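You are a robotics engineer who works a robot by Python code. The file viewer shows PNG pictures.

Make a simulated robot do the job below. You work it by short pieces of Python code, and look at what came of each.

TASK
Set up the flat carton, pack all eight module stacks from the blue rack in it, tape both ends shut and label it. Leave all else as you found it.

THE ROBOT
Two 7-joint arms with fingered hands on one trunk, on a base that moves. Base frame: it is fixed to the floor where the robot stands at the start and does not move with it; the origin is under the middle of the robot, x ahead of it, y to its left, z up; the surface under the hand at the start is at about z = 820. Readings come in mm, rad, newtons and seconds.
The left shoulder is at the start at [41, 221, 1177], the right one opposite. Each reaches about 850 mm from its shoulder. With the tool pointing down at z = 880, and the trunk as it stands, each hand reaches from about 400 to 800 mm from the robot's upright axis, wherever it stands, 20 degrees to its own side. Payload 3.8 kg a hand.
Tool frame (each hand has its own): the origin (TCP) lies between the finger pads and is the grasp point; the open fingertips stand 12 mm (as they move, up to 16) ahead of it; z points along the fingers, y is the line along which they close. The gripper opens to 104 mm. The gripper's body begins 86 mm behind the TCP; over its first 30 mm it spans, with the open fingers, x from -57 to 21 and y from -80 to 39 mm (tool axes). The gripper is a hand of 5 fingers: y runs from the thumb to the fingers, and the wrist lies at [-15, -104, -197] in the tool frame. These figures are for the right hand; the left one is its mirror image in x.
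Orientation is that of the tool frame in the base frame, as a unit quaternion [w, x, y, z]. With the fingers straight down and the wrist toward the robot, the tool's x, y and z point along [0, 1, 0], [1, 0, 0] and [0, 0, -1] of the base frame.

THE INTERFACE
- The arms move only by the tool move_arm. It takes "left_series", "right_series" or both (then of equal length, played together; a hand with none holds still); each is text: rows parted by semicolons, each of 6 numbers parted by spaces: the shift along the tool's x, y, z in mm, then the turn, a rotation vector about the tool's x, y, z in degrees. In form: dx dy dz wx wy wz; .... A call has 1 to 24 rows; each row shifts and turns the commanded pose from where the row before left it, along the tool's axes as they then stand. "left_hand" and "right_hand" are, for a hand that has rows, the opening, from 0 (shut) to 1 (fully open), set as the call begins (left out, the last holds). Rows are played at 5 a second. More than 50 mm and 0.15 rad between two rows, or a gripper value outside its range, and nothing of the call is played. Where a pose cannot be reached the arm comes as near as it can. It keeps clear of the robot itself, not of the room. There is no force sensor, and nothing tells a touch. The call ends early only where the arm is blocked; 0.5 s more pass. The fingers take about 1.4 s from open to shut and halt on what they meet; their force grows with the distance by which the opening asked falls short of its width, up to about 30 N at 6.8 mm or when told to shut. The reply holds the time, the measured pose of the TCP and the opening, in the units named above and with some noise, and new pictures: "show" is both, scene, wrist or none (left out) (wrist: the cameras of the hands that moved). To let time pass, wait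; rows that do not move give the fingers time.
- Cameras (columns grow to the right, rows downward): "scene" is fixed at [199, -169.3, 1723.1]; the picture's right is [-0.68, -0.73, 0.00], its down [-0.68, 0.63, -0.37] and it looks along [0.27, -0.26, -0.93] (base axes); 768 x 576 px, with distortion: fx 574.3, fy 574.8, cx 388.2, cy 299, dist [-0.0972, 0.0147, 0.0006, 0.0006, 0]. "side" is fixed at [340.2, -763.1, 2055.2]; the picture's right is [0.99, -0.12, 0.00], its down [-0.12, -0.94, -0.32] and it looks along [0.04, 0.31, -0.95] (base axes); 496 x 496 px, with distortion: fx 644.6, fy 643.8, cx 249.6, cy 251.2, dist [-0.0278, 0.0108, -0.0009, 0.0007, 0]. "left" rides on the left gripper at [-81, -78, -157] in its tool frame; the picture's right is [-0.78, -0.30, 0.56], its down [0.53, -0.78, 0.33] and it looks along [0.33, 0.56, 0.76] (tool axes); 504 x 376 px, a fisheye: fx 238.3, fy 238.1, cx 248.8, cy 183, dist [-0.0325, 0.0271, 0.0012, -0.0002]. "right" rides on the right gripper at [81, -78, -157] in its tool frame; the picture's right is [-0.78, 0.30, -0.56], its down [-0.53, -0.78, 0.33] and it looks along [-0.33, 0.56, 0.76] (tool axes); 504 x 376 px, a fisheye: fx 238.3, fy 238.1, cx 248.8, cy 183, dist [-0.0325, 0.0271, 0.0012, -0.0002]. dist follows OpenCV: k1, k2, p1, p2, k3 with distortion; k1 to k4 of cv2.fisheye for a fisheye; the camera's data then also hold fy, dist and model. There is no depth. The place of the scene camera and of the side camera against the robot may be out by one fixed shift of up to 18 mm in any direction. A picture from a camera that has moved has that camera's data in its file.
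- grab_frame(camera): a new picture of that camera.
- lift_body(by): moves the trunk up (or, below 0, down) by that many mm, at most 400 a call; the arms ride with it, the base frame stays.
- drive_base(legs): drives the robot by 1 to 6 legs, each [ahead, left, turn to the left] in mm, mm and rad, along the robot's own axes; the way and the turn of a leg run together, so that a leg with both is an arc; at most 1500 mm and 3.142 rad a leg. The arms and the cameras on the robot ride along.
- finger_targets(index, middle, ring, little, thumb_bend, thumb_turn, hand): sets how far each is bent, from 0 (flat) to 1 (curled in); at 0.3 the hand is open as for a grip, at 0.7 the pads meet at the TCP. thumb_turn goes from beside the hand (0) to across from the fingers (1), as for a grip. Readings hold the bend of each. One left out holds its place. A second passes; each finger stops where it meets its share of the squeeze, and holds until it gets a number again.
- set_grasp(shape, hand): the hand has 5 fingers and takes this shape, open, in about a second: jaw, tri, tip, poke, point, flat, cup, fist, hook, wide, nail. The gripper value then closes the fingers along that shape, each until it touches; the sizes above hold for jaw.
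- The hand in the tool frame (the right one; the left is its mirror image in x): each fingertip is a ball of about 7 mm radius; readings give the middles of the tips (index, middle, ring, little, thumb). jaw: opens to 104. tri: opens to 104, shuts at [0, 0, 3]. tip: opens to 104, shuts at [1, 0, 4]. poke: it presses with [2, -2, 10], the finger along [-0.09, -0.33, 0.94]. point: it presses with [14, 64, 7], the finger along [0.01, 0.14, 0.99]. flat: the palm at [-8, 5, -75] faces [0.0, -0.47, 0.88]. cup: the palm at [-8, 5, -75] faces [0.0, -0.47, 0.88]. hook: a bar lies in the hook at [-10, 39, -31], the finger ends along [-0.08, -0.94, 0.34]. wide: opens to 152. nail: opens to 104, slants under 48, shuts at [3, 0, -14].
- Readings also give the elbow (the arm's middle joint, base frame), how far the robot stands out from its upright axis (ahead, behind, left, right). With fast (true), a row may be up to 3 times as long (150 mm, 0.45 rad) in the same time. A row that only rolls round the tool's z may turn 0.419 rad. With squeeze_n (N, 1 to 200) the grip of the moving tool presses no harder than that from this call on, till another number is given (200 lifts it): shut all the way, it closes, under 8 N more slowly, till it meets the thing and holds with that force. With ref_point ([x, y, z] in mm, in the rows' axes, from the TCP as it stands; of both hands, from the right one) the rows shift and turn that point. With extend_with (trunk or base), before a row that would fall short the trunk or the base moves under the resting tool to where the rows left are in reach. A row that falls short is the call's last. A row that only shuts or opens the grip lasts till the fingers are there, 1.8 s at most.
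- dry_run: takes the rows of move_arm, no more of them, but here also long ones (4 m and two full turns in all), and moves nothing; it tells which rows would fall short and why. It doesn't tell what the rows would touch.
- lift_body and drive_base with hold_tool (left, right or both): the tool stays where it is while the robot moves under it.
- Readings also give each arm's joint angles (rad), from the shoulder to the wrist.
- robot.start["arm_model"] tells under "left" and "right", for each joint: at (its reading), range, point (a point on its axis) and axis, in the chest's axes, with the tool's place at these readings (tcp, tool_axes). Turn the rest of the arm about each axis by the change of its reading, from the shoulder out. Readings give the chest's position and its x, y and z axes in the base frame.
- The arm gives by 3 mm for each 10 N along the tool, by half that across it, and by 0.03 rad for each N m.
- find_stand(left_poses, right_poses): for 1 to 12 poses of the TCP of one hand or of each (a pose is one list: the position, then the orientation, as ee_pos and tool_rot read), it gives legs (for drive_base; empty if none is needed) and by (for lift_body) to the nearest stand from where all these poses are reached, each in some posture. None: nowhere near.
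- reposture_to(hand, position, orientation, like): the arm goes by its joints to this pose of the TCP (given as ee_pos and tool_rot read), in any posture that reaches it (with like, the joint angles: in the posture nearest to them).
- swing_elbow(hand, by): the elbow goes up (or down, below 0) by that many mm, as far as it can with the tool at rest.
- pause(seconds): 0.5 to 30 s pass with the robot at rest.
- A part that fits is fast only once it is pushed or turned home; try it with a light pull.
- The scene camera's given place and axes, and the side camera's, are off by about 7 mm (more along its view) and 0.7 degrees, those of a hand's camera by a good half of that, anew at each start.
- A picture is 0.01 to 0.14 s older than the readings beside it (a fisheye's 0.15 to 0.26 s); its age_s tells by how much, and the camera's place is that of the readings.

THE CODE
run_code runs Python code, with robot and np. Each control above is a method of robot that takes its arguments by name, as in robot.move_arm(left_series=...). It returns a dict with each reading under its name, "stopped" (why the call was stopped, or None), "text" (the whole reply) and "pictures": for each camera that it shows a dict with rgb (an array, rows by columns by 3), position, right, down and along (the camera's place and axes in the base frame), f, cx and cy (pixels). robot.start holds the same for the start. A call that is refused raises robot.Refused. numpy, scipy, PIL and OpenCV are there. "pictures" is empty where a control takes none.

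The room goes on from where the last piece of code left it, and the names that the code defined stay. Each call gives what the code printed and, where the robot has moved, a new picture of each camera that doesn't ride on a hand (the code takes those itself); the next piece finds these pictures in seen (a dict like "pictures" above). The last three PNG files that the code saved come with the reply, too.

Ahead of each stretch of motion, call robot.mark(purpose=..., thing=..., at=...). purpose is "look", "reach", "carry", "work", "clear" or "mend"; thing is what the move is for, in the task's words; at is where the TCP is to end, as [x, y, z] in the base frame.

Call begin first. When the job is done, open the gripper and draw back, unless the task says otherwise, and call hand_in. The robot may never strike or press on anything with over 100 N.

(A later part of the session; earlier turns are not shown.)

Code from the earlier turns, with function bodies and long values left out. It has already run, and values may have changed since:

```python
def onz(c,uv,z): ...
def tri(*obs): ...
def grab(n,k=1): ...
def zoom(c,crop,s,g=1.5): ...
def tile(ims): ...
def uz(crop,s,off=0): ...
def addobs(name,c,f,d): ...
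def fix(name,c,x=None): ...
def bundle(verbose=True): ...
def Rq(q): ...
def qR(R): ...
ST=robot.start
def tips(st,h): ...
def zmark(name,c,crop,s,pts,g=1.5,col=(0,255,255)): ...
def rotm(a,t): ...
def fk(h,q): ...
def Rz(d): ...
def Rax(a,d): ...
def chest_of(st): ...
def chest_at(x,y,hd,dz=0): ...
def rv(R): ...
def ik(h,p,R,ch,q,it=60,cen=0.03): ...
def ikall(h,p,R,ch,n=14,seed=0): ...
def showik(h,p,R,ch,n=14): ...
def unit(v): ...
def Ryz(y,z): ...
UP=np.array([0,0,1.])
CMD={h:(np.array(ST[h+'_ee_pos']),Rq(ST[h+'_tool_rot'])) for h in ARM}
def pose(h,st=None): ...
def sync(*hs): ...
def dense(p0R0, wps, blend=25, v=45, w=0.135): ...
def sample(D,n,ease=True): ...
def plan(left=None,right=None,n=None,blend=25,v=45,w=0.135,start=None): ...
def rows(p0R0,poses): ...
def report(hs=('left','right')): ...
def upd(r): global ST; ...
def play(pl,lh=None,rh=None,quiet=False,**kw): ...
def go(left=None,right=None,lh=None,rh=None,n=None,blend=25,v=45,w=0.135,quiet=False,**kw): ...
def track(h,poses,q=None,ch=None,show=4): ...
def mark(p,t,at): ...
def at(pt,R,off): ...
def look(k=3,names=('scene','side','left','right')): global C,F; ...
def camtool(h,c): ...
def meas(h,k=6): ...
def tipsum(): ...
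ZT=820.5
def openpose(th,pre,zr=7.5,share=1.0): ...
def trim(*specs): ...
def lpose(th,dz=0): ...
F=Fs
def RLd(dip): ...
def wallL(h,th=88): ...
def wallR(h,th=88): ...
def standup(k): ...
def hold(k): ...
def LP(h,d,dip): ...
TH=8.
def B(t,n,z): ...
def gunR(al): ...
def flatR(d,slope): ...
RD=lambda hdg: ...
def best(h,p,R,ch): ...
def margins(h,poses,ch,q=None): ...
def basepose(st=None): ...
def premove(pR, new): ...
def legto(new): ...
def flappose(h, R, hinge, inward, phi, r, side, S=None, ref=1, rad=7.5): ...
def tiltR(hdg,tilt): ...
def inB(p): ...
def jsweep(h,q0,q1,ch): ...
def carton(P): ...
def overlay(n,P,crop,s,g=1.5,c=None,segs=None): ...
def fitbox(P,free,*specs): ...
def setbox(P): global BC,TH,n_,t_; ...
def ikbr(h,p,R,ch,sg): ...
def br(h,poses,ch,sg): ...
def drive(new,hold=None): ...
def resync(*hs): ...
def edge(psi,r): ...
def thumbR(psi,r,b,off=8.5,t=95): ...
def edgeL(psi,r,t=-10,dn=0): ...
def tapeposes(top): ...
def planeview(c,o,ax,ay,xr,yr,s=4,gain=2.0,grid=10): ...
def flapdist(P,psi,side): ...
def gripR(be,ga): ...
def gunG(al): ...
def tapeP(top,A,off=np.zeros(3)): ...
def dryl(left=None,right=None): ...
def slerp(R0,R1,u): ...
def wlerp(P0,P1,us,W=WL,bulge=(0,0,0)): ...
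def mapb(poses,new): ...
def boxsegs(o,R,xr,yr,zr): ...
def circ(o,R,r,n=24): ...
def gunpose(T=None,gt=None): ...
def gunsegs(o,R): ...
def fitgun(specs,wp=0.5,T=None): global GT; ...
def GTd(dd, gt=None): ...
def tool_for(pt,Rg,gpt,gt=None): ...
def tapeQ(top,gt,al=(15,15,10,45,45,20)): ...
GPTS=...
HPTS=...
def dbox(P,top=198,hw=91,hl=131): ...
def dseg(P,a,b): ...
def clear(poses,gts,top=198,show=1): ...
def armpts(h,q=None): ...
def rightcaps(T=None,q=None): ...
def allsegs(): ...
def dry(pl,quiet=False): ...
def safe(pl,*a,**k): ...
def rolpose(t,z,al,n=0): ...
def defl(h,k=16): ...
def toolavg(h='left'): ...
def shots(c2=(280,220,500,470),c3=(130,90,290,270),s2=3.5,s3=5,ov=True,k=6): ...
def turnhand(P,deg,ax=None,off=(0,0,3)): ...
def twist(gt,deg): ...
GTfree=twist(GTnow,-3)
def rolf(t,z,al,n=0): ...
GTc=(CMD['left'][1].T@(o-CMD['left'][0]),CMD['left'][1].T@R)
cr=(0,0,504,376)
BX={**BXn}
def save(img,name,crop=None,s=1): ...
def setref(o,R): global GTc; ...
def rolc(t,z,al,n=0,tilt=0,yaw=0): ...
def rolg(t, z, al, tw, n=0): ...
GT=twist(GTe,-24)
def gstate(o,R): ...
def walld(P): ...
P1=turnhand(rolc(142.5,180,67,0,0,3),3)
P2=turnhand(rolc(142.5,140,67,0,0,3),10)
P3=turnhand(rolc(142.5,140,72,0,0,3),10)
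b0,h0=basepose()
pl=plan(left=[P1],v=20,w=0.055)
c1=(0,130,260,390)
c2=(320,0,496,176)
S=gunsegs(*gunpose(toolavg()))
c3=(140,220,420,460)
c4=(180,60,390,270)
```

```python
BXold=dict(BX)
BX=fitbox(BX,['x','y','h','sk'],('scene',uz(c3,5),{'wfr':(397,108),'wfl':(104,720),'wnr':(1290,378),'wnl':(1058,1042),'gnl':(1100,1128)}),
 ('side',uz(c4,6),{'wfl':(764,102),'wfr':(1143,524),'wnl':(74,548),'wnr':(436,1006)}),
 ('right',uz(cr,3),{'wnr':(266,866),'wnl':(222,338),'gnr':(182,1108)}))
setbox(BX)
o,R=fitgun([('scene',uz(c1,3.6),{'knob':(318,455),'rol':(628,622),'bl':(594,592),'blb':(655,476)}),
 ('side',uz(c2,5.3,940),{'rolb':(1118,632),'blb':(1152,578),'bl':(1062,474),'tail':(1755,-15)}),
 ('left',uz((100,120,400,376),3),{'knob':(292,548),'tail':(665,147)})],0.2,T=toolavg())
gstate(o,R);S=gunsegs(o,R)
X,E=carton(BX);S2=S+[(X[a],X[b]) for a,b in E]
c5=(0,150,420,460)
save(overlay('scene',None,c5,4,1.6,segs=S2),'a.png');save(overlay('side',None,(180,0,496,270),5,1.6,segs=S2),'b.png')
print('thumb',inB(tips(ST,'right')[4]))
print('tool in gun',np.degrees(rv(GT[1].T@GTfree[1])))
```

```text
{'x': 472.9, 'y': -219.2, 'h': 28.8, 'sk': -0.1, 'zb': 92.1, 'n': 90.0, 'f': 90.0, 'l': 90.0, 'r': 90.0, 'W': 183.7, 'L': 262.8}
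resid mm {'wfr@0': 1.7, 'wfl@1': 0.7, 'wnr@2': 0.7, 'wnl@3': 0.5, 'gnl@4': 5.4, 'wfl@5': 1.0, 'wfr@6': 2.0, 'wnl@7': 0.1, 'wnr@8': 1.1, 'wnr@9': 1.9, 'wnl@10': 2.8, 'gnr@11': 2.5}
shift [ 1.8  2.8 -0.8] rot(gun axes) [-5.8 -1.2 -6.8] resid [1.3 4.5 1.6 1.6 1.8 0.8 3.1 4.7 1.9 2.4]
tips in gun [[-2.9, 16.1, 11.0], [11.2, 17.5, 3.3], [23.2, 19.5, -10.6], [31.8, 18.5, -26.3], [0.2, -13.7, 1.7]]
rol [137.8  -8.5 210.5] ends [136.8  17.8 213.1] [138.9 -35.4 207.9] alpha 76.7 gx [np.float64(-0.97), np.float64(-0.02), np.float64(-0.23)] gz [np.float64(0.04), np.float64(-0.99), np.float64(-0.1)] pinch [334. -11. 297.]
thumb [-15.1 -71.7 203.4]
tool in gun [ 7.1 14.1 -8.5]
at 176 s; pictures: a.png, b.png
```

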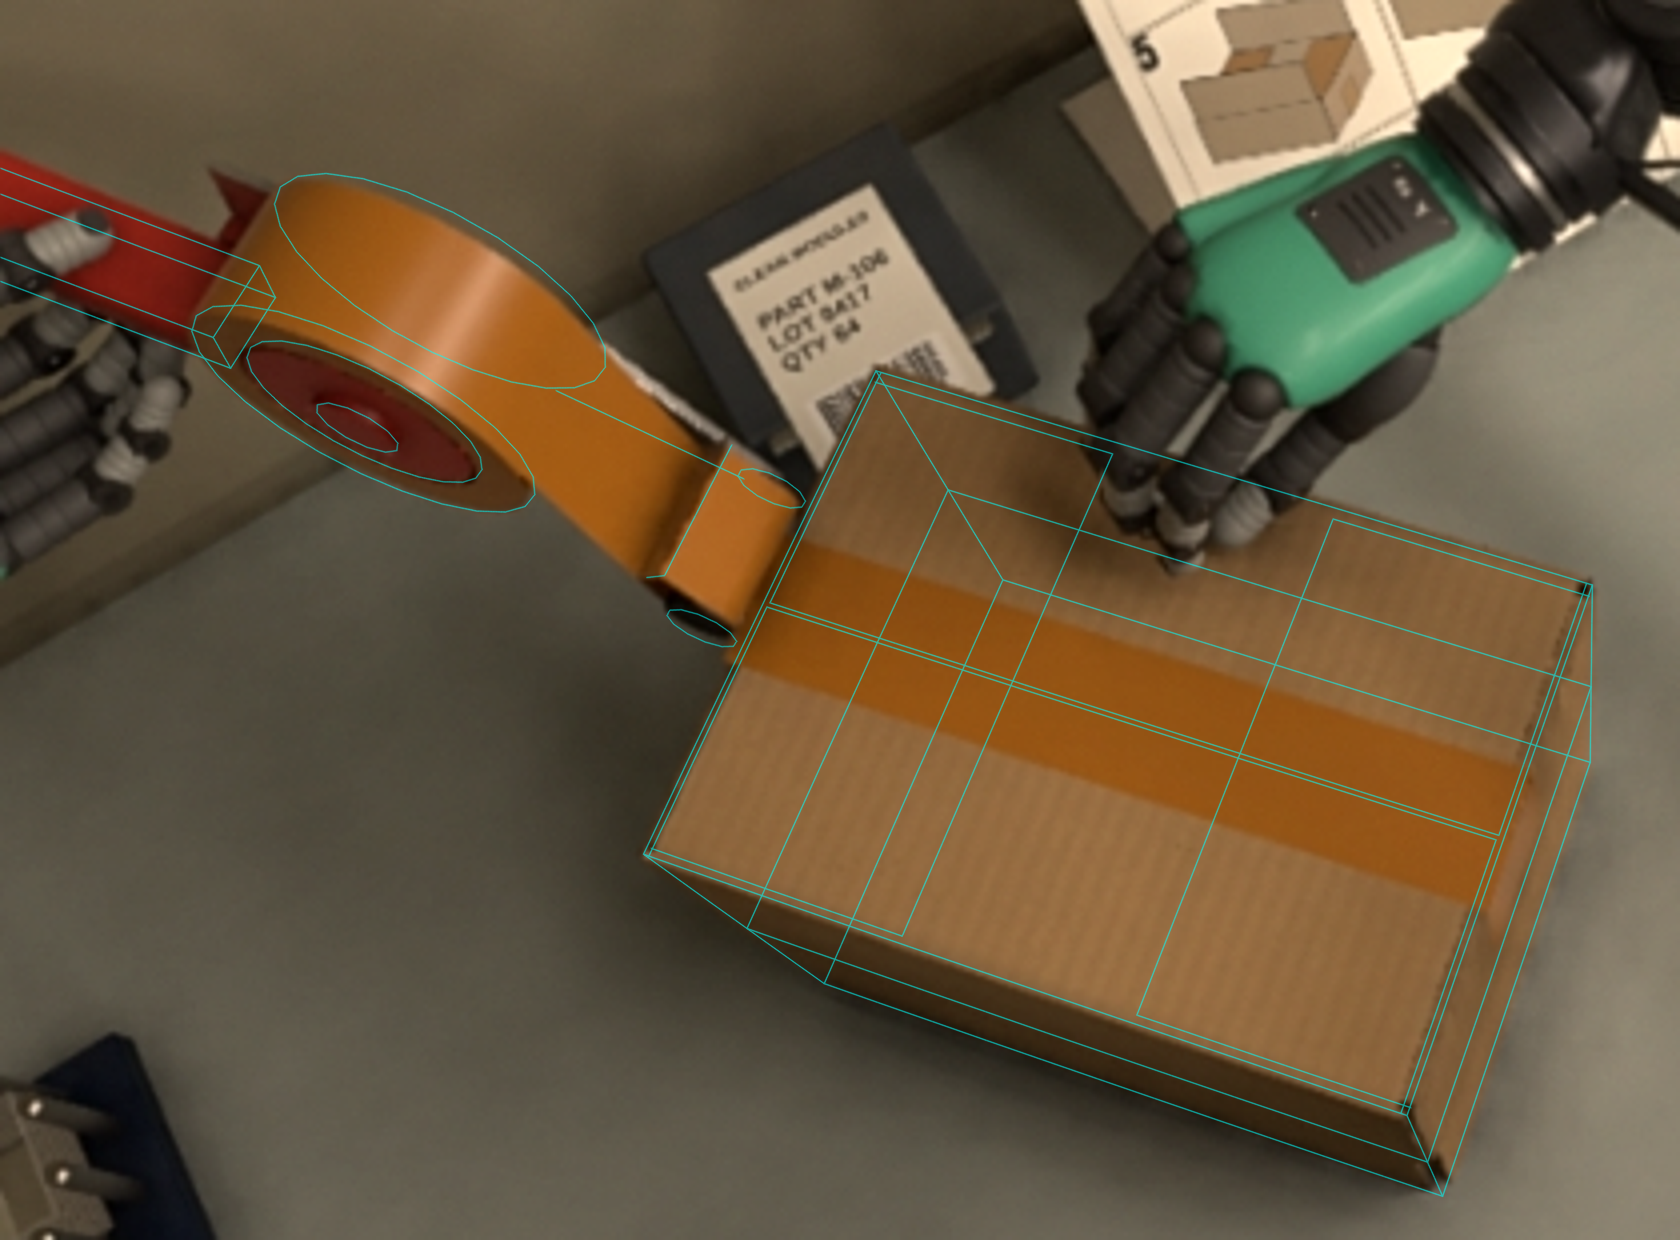

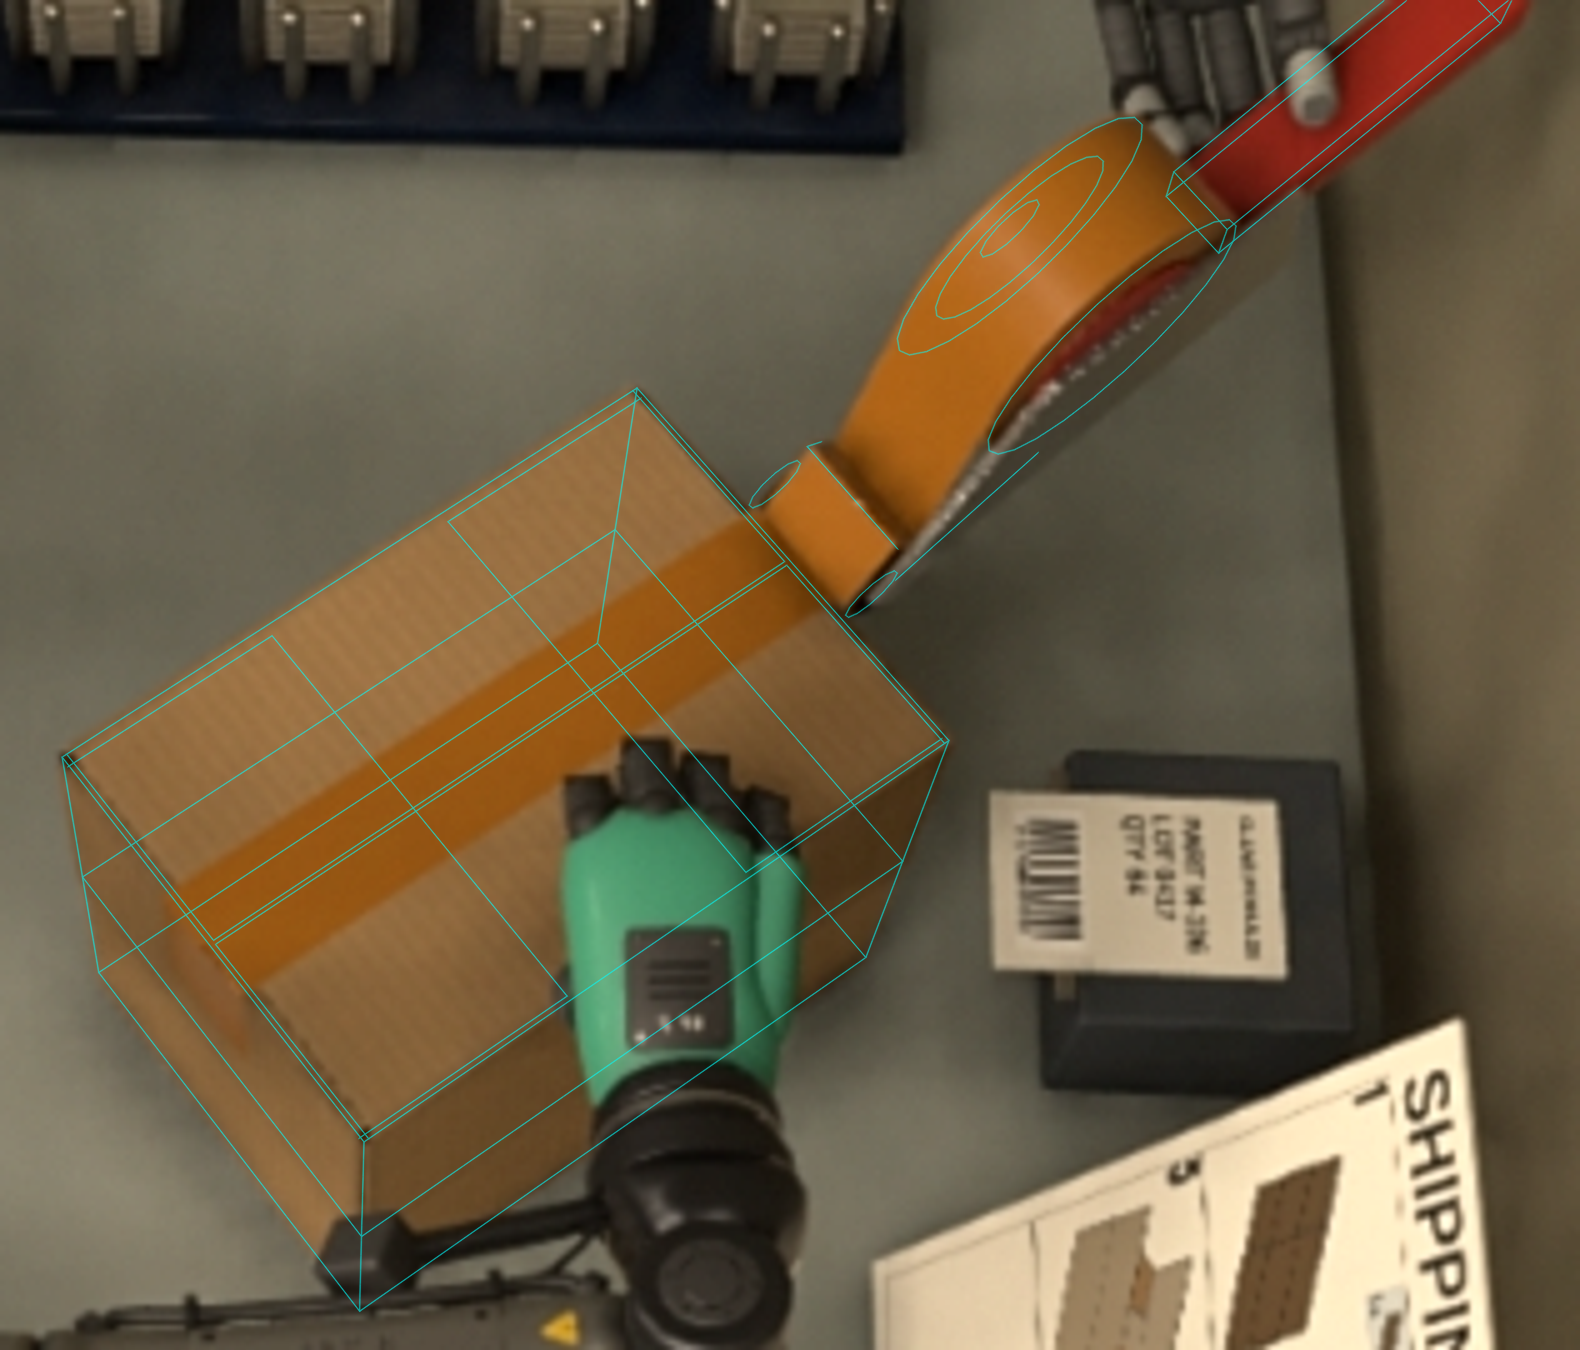

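```python
setref(o,R);GTfree2=GT
pr,Rr=CMD['right'];thumb_off=Rr.T@(tips(ST,'right')[4]-pose('right')[0]);print(thumb_off, 'cmd thumb',inB(pr+Rr@thumb_off))
zc=inB(pr+Rr@thumb_off)[2]
RS2=tiltR(TH+40,-38)
Rw=[(pr+UP*14,Rr),at(B(-114,-6,zc+16),RS2,thumb_off),at(B(-114,-3,zc-1),RS2,thumb_off)]
AL=74
Lw=[rolc(150,203,76,-5,4,2),rolc(151,180,AL,1,3,1),rolc(146,167,AL,2,3,1)]
Q1=turnhand(rolc(143,167,AL,2,3,1),20);Q2=turnhand(rolc(143,140,AL,2,3,1),28)
pl=plan(left=Lw,right=Rw,blend=10,v=25);print(dry(pl))
print(dry(plan(left=Lw+[Q1,Q2])))
for P in Lw+[Q1,Q2]:
    oo,RR=gunpose(P,GTc);print('wall gun %.0f hand %.0f'%(walld(oo+GPTS@RR.T),walld(P[0]+HPTS@P[1].T)),'hand zmin',(P[0]+HPTS@P[1].T)[:,2].min()-ZT)
```

```text
[  1.2 -13.    3. ] cmd thumb [-16.1 -71.2 198.8]
dry n=7: every row is in reach
True
dry n=6: left hand would fall short: row 5, 6 (row 5: the arm is stretched; short by 16.0 mm and 0.105 rad; the last pose is in reach with the trunk moved by -50.0 mm; with extend_with the robot looks for a place from which the rows are in reach)
False
wall gun 37 hand 68 hand zmin 236.621273385814
wall gun 41 hand 71 hand zmin 218.97577613239469
wall gun 45 hand 75 hand zmin 205.97577613239469
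wall gun 46 hand 60 hand zmin 208.7846840503064
wall gun 47 hand 56 hand zmin 176.58441947852612
at 176 s; pictures: scene, side
```

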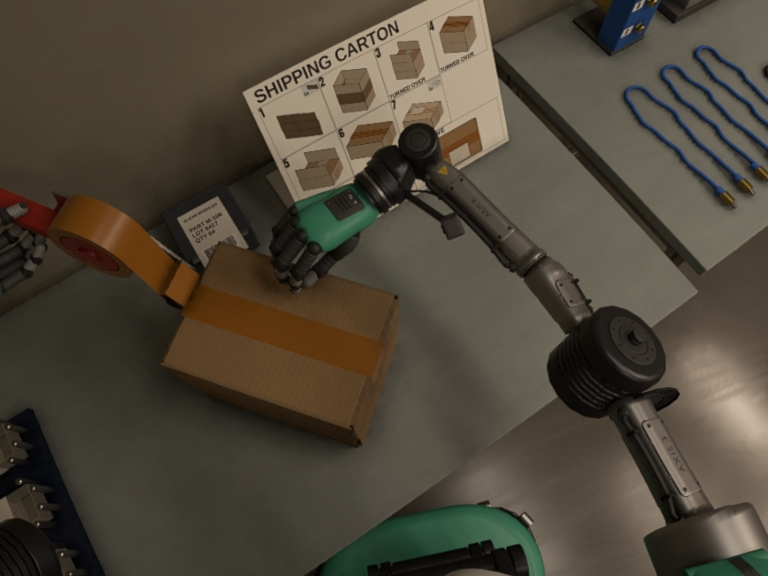

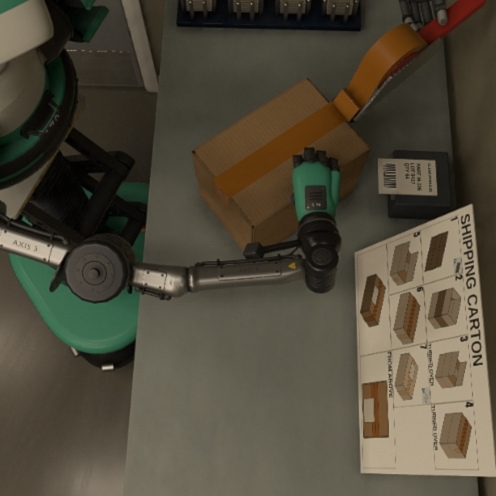

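```python
for uv in[(157,90),(95,90),(150,0),(140,185),(105,365),(12,270),(60,330)]: print(uv,onz(F['side'],uv,0).round(),onz(F['side'],uv,200).round())
save(zoom(C['side'],(0,0,250,496),3,2.2),'a.png')
Q3=turnhand(rolc(143,140,AL+4,2,3,1),30)
for new in[(-19,-105,-38),(-19,-105,-44),(-19,-105,-50),(-5,-95,-38),(-5,-85,-42)]:
    print(new)
    L_=mapb([Lw[-1],Q1,Q2,Q3],new);R_=mapb([Rw[-1]]*4,new)
    r=robot.dry_run(left_series=rows(CMD['left'],L_),right_series=rows(CMD['right'],R_));print('\n'.join(l for l in r['text'].split('\n') if 'fingertips at the last' not in l)[:300])
```

```text
(157, 90) [186. 600.   0.] [201. 468. 200.]
(95, 90) [-40. 630.   0.] [ -3. 495. 200.]
(150, 0) [ 193. 1008.    0.] [207. 837. 200.]
(140, 185) [ 95. 226.   0.] [119. 130. 200.]
(105, 365) [ -64. -385.    0.] [ -25. -421.  200.]
(12, 270) [-354.  -29.    0.] [-286.  -99.  200.]
(60, 330) [-202. -254.    0.] [-149. -302.  200.]
(-19, -105, -38)
left hand would fall short: row 4 (row 4: the arm is stretched; short by 15.0 mm and 0.105 rad; the last pose is in reach with the trunk moved by -50.0 mm; with extend_with the robot looks for a place from which the rows are in reach)
(-19, -105, -44)
left hand would fall short: row 4 (row 4: the arm is stretched; short by 3.0 mm and 0.017 rad; the last pose is in reach with the trunk moved by -50.0 mm; with extend_with the robot looks for a place from which the rows are in reach)
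(-19, -105, -50)
every row is in reach
(-5, -95, -38)
every row is in reach
(-5, -85, -42)
every row is in reach
at 176 s; pictures: scene, side, a.png
```

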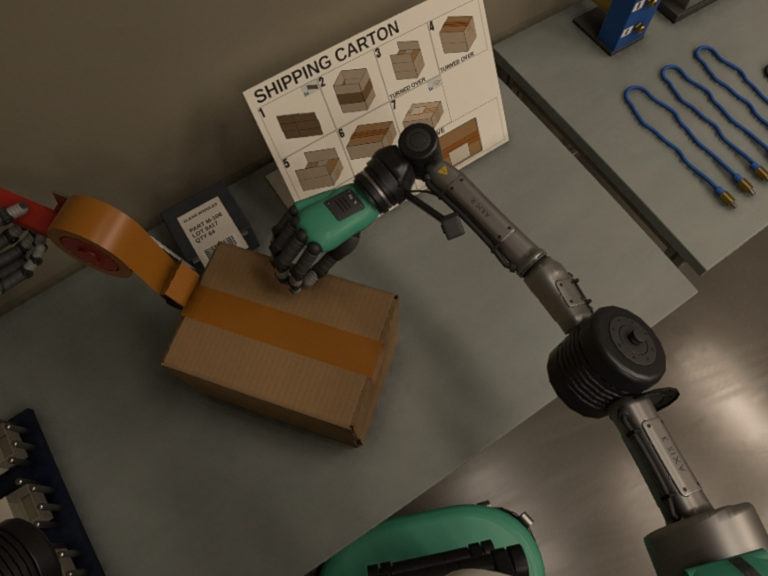

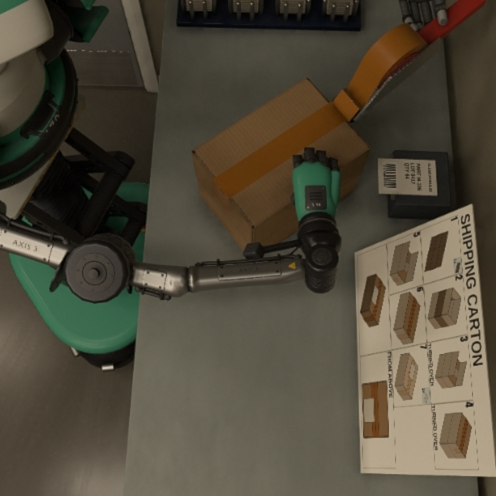

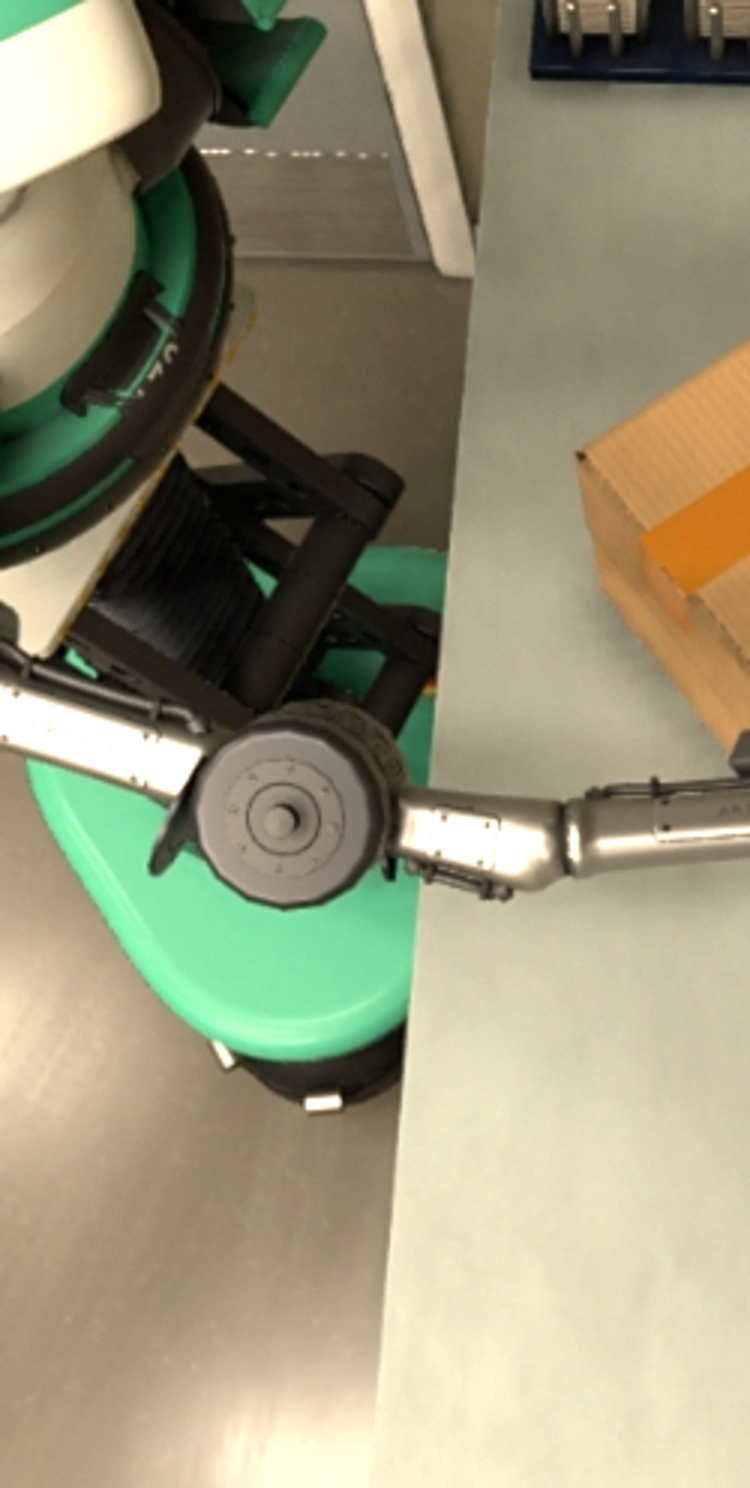

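```python
mark('mend','carton: brace it on the seam line',Rw[-1][0])
safe(pl)
mark('work','tape on the far end wall',Q1[0])
drive((-3,-88,-40),hold='both')
look(3)
defl('left');defl('right')
def far_pics(S=None):
    S=S or gunsegs(*gunpose(toolavg()));X,E=carton(BX);S2=S+[(X[a],X[b]) for a,b in E]
    save(tile([zoom(C['scene'],c1,3.6,1.8),zoom(C['side'],c2,5.3,1.8)]),'b.png')
    save(tile([overlay('scene',None,(0,130,420,470),2.5,1.6,segs=S2),overlay('side',None,(180,0,496,336),2.53,1.6,segs=S2)]),'a.png')
    save(overlay('left',None,(100,120,400,376),3,2,segs=S),'c.png')
far_pics()
```

```text
left tcp [ 769.9  -57.  1081.5] err [-0.1  5.7 -2.3] rot [ 0.3 -0.   0.3] w 14.7 q [1.29, 0.96, -0.65, 0.74, 1.84, -1.42, 1.62]
right tcp [ 378.9 -268.2 1035.7] err [0.3 1.2 7. ] rot [-0.2  0.5 -0.2] w 10.9 q [1.23, 0.67, -1.15, 1.74, -0.84, 0.89, 2.05]
base [0.1, -91.0, -0.696] [0.2, -90.8, 1178.2]
left tcp [ 769.6  -56.7 1081.7] err [-0.4  6.  -2.1] rot [0.3 0.1 0.4] w 14.3 q [0.96, 1.34, -0.59, 1.08, 2.13, -1.26, 1.7]
right tcp [ 379.2 -267.4 1035.4] err [0.6 2.  6.7] rot [ 0.   0.6 -0. ] w 10.9 q [1.26, 0.51, -1.18, 1.63, -0.82, 0.99, 2.01]
left give mm(t,n,z) [ 2.7  5.8 -6. ] deg about(t,n,z) [ 0.3 -0.1  0.1]
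right give mm(t,n,z) [0.9 1.9 5.6] deg about(t,n,z) [ 0.3  0.6 -0.2]
at 181 s; pictures: scene, side, b.png, a.png, c.png
```

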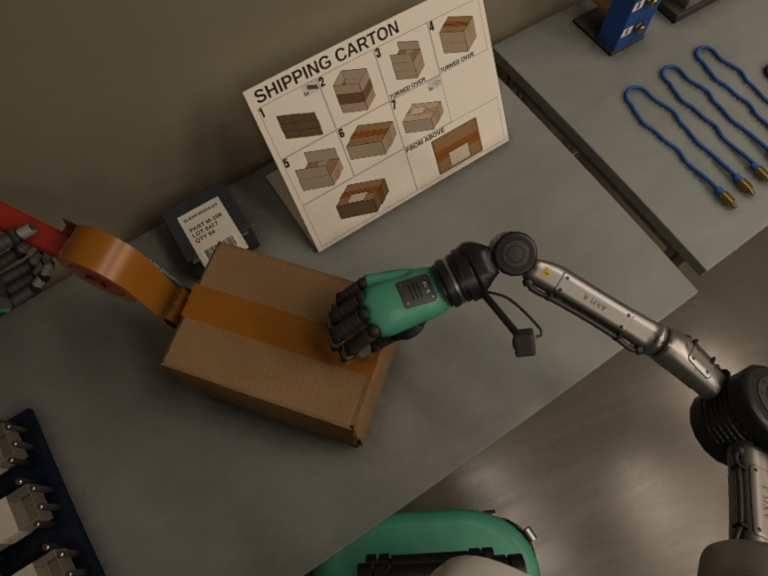

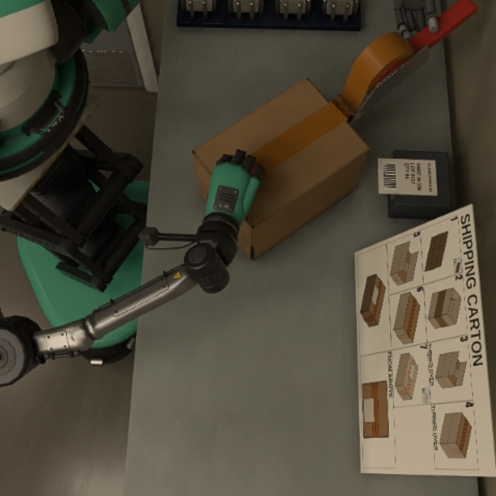

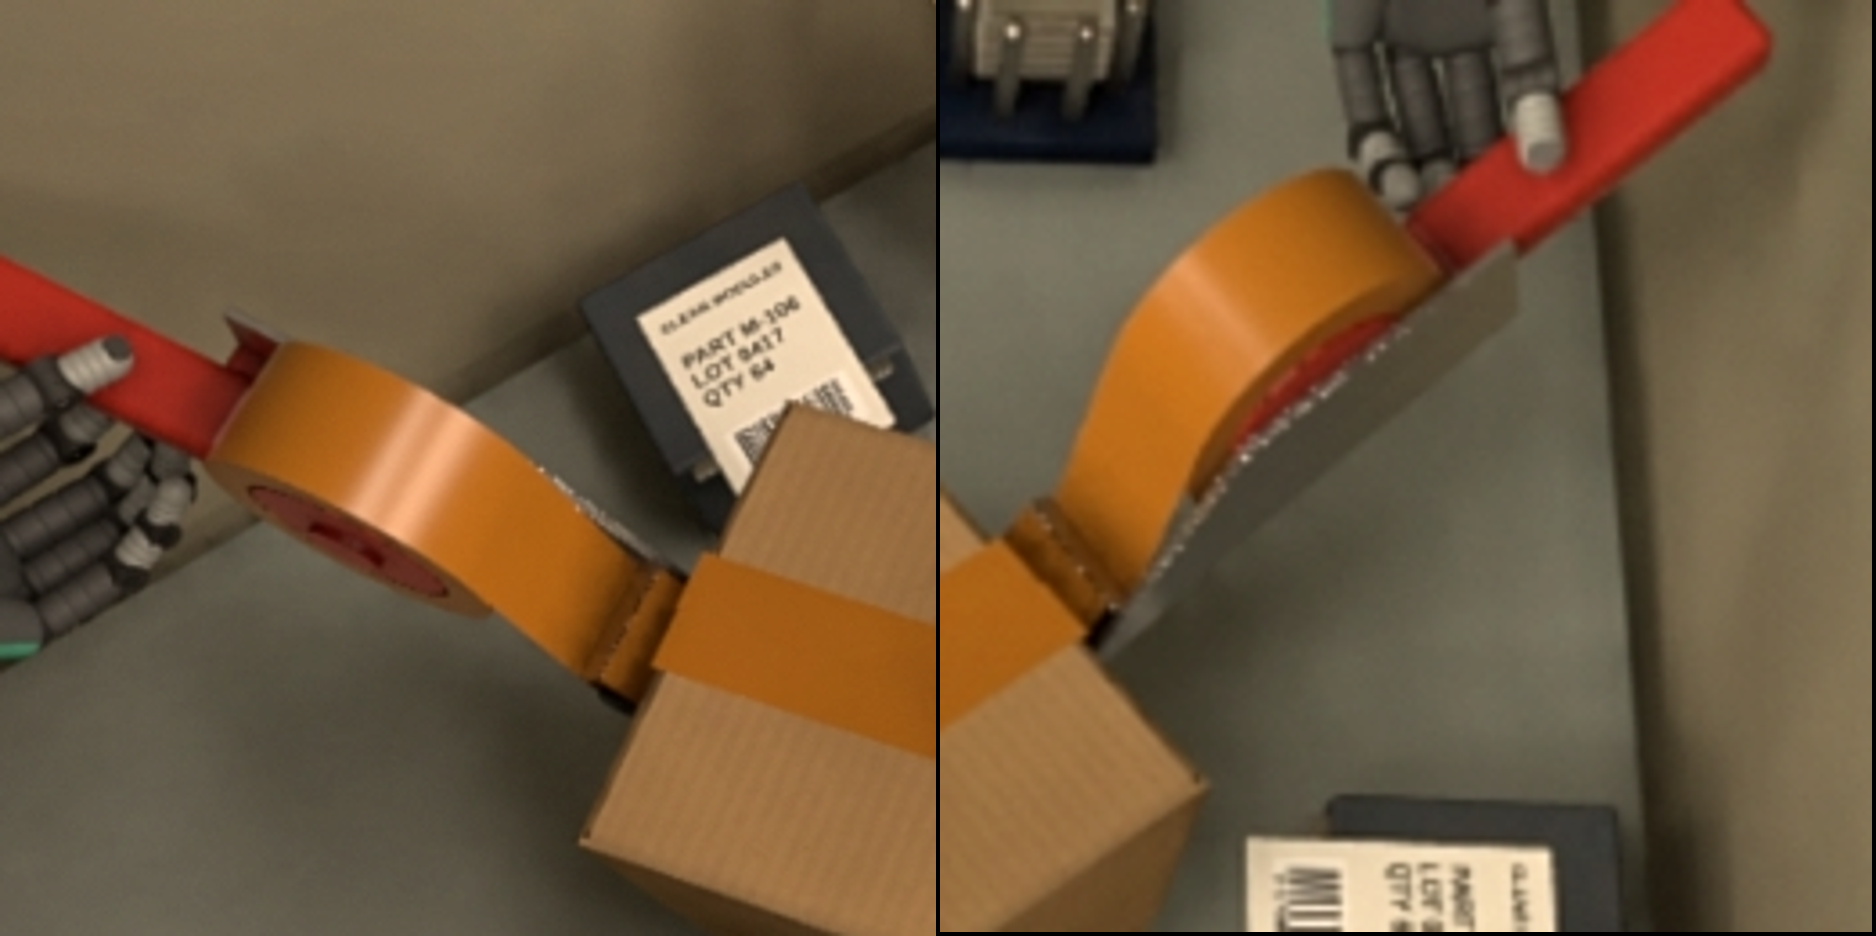

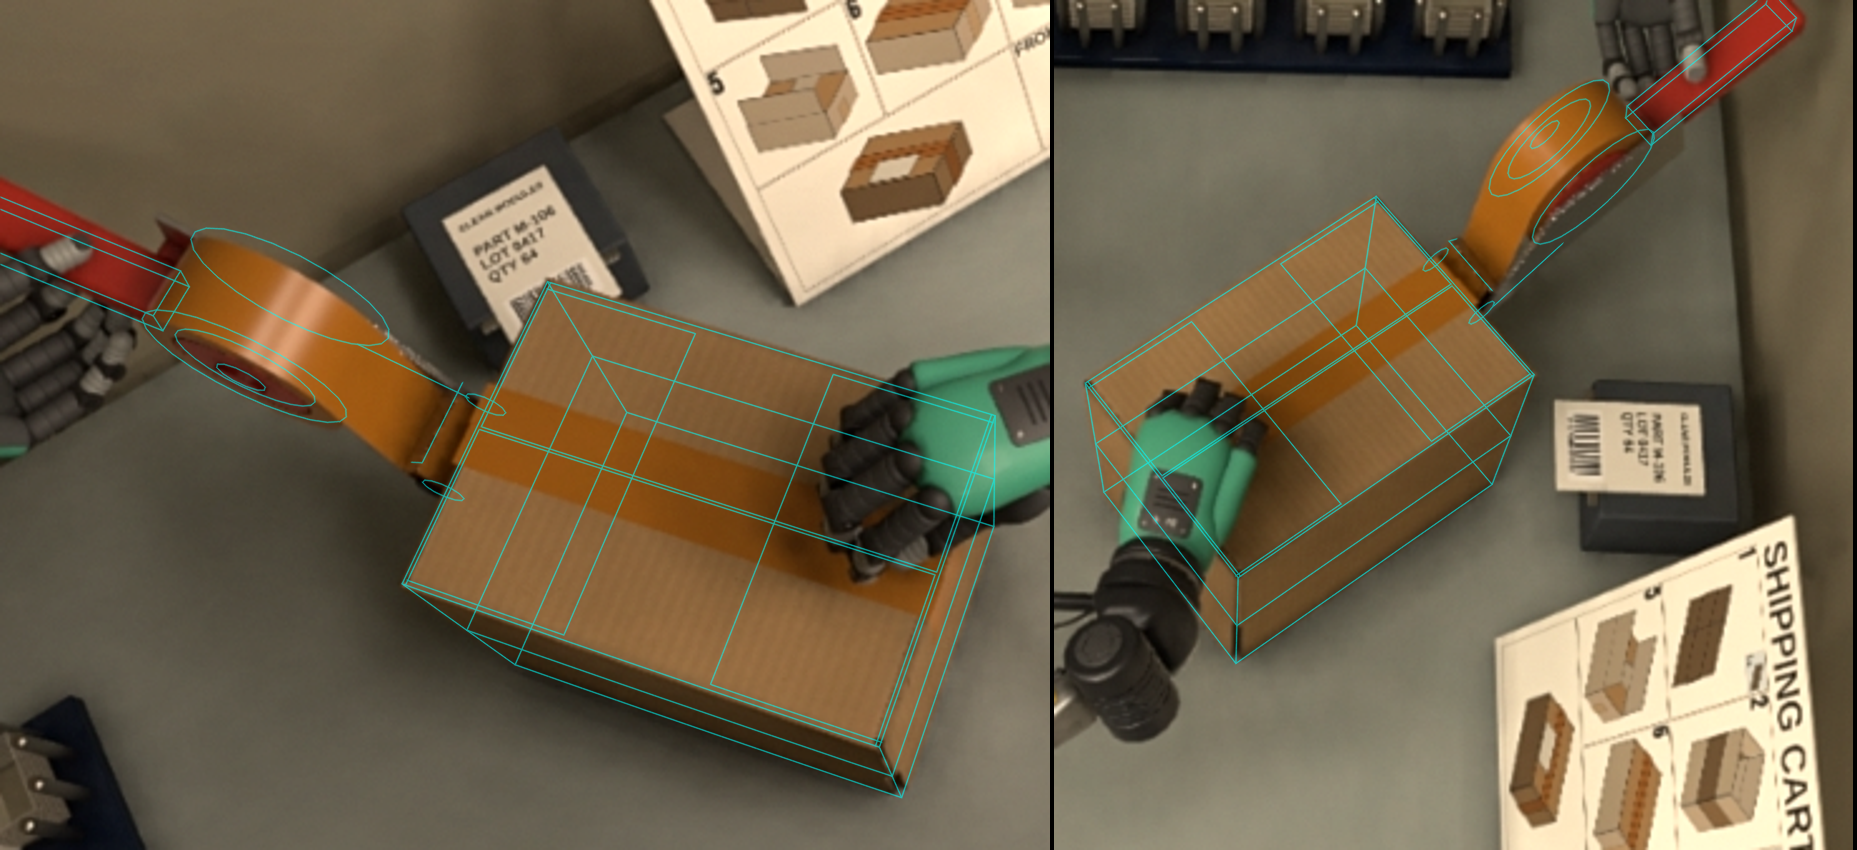

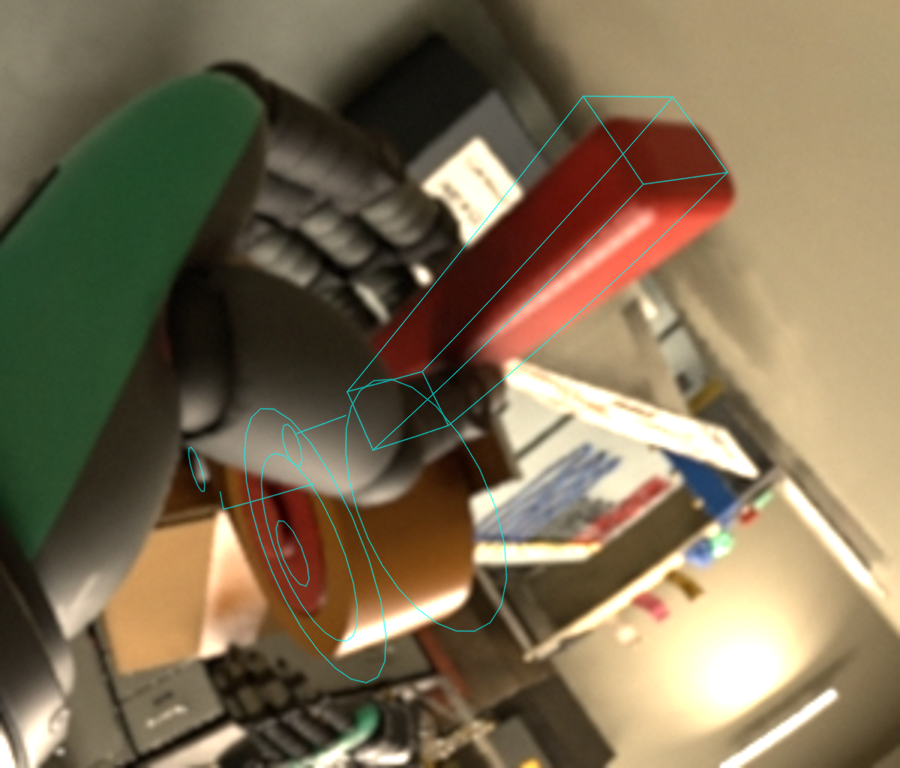

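```python
look(8)
save(tile([zoom(C['scene'],(145,270,215,340),13,2),zoom(C['side'],(320,78,376,134),16.25,2)]),'a.png')
save(zoom(C['left'],(130,240,230,340),12,3),'b.png')
o,R=fitgun([('scene',uz(c1,3.6),{'knob':(345,548),'rol':(622,706),'bl':(598,682),'blb':(660,570)}),
 ('side',uz(c2,5.3,940),{'blb':(1116,610),'bl':(1036,507),'tail':(1738,22)}),
 ('left',uz((100,120,400,376),3),{'knob':(288,540),'tail':(672,163)})],0.2,T=toolavg())
gstate(o,R)
print('tool in gun',np.degrees(rv(GT[1].T@GTfree[1])))
```

```text
shift [-1.1 -0.5  2.3] rot(gun axes) [-0.7  1.4  3.6] resid [1.4 3.7 1.4 2.8 1.7 2.8 1.6 1.1 4.1]
tips in gun [[-3.0, 13.4, 8.3], [13.2, 14.1, -0.7], [23.9, 15.8, -12.9], [34.1, 13.8, -28.0], [0.0, -16.9, -1.4]]
rol [153.    9.1 155.3] ends [153.2  35.5 157.2] [152.9 -17.9 153.4] alpha 70.8 gx [np.float64(-0.94), np.float64(0.03), np.float64(-0.33)] gz [np.float64(-0.01), np.float64(-1.0), np.float64(-0.07)] pinch [339.  -2. 261.]
tool in gun [  8.3  12.6 -11.9]
at 181 s; pictures: a.png, b.png
```

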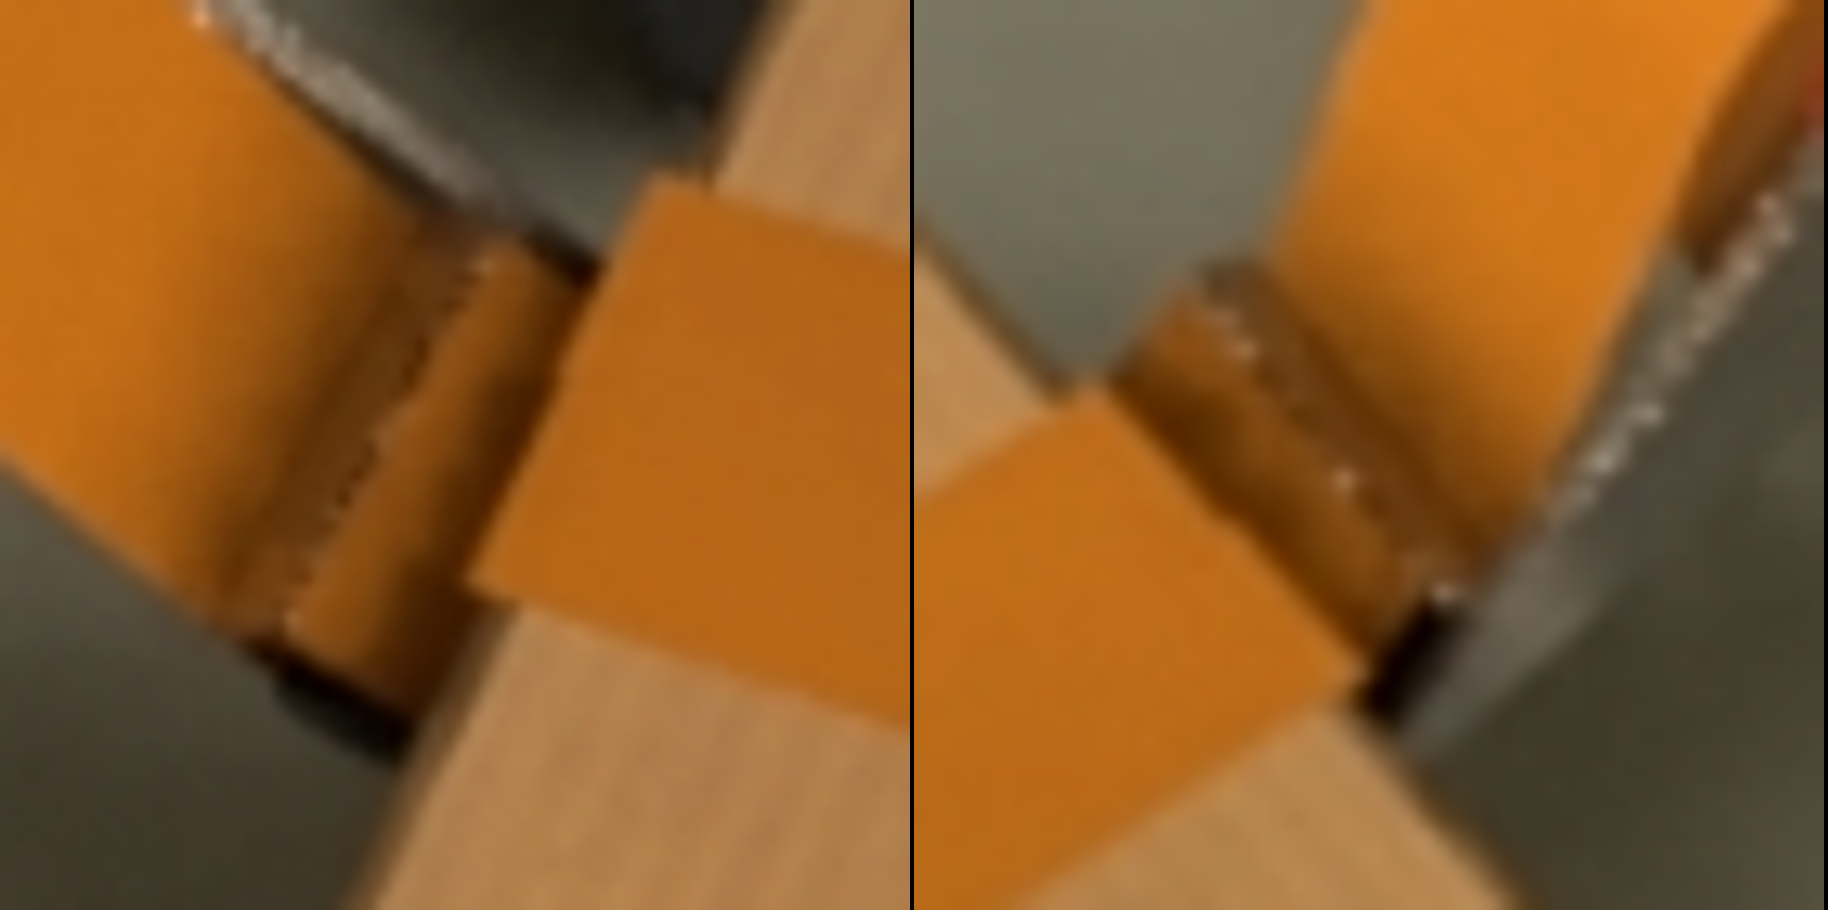

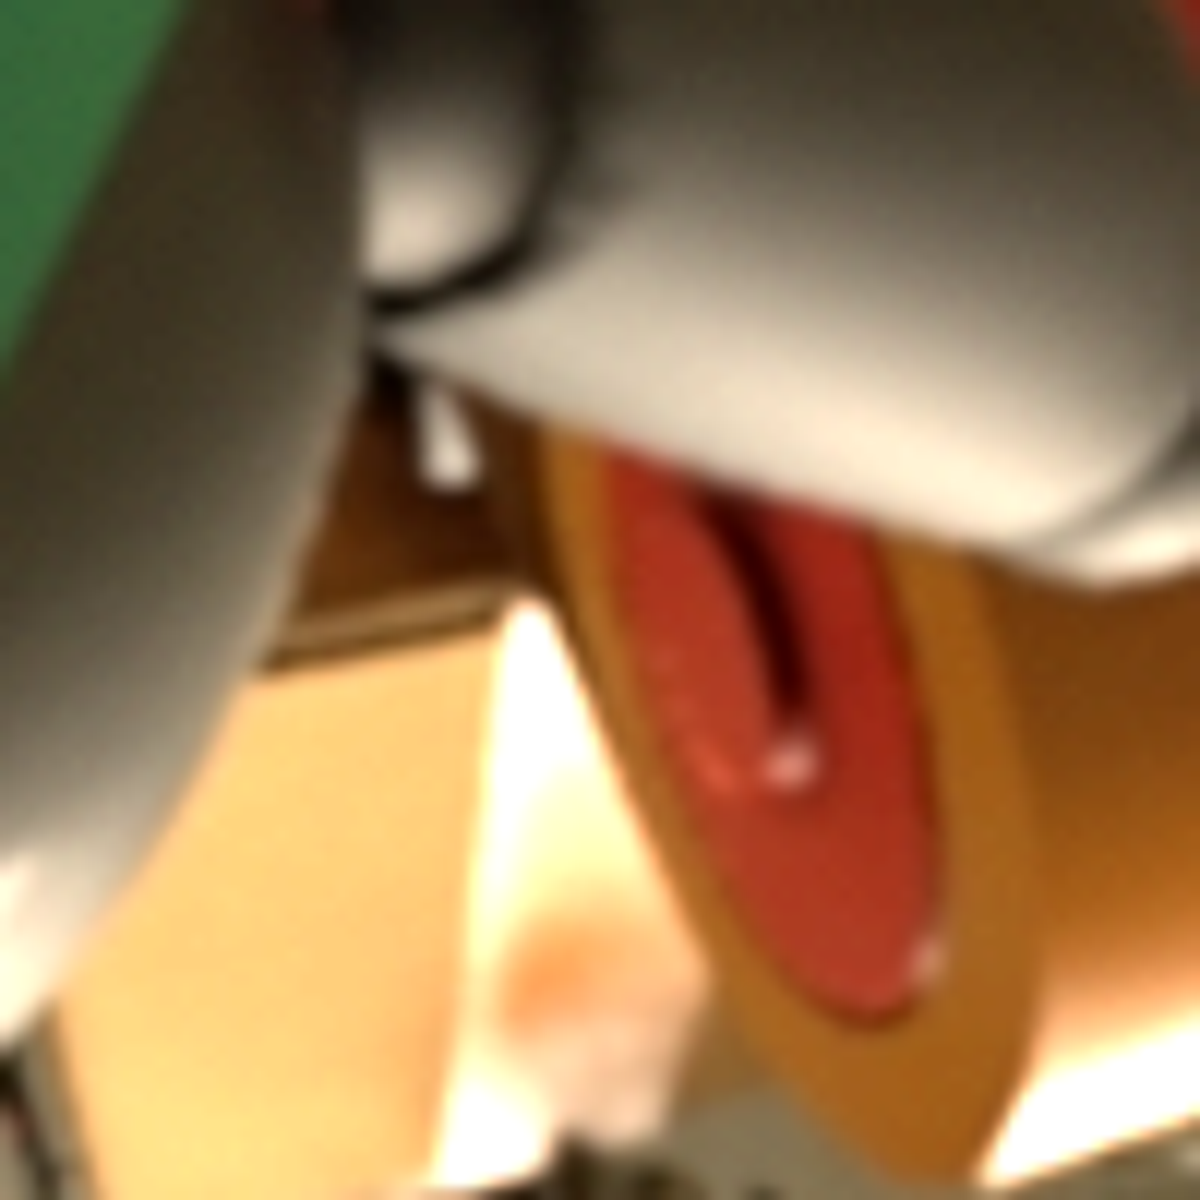

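```python
setref(o,R)
AL=73
Q0=rolc(143,166,AL,2,3,0);Q1=turnhand(rolc(142,166,AL,2,3,0),19)
pl=plan(left=[Q0,Q1],blend=3,v=20,w=0.08)
safe(pl)
go(left=[CMD['left']],quiet=True)
look(6)
defl('left');defl('right')
S=gunsegs(*gunpose(toolavg(),twist(GT,-19)))
far_pics(S)
save(tile([zoom(C['scene'],(145,270,215,340),9,2),zoom(C['side'],(320,78,376,134),11.25,2),zoom(C['left'],(130,220,230,320),6.3,3)]),'d.png')
```

```text
left tcp [ 766.2  -63.6 1083.9] err [ 0.7  5.6 -3.2] rot [ 0.2 -0.1  0.3] w 14.3 q [1.0, 1.24, -0.56, 0.9, 2.26, -1.43, 1.85]
left give mm(t,n,z) [ 2.   4.8 -3.8] deg about(t,n,z) [ 0.3 -0.2  0.3]
right give mm(t,n,z) [0.9 1.9 5.7] deg about(t,n,z) [ 0.3  0.5 -0.2]
at 183 s; pictures: scene, side, a.png, c.png, d.png
```

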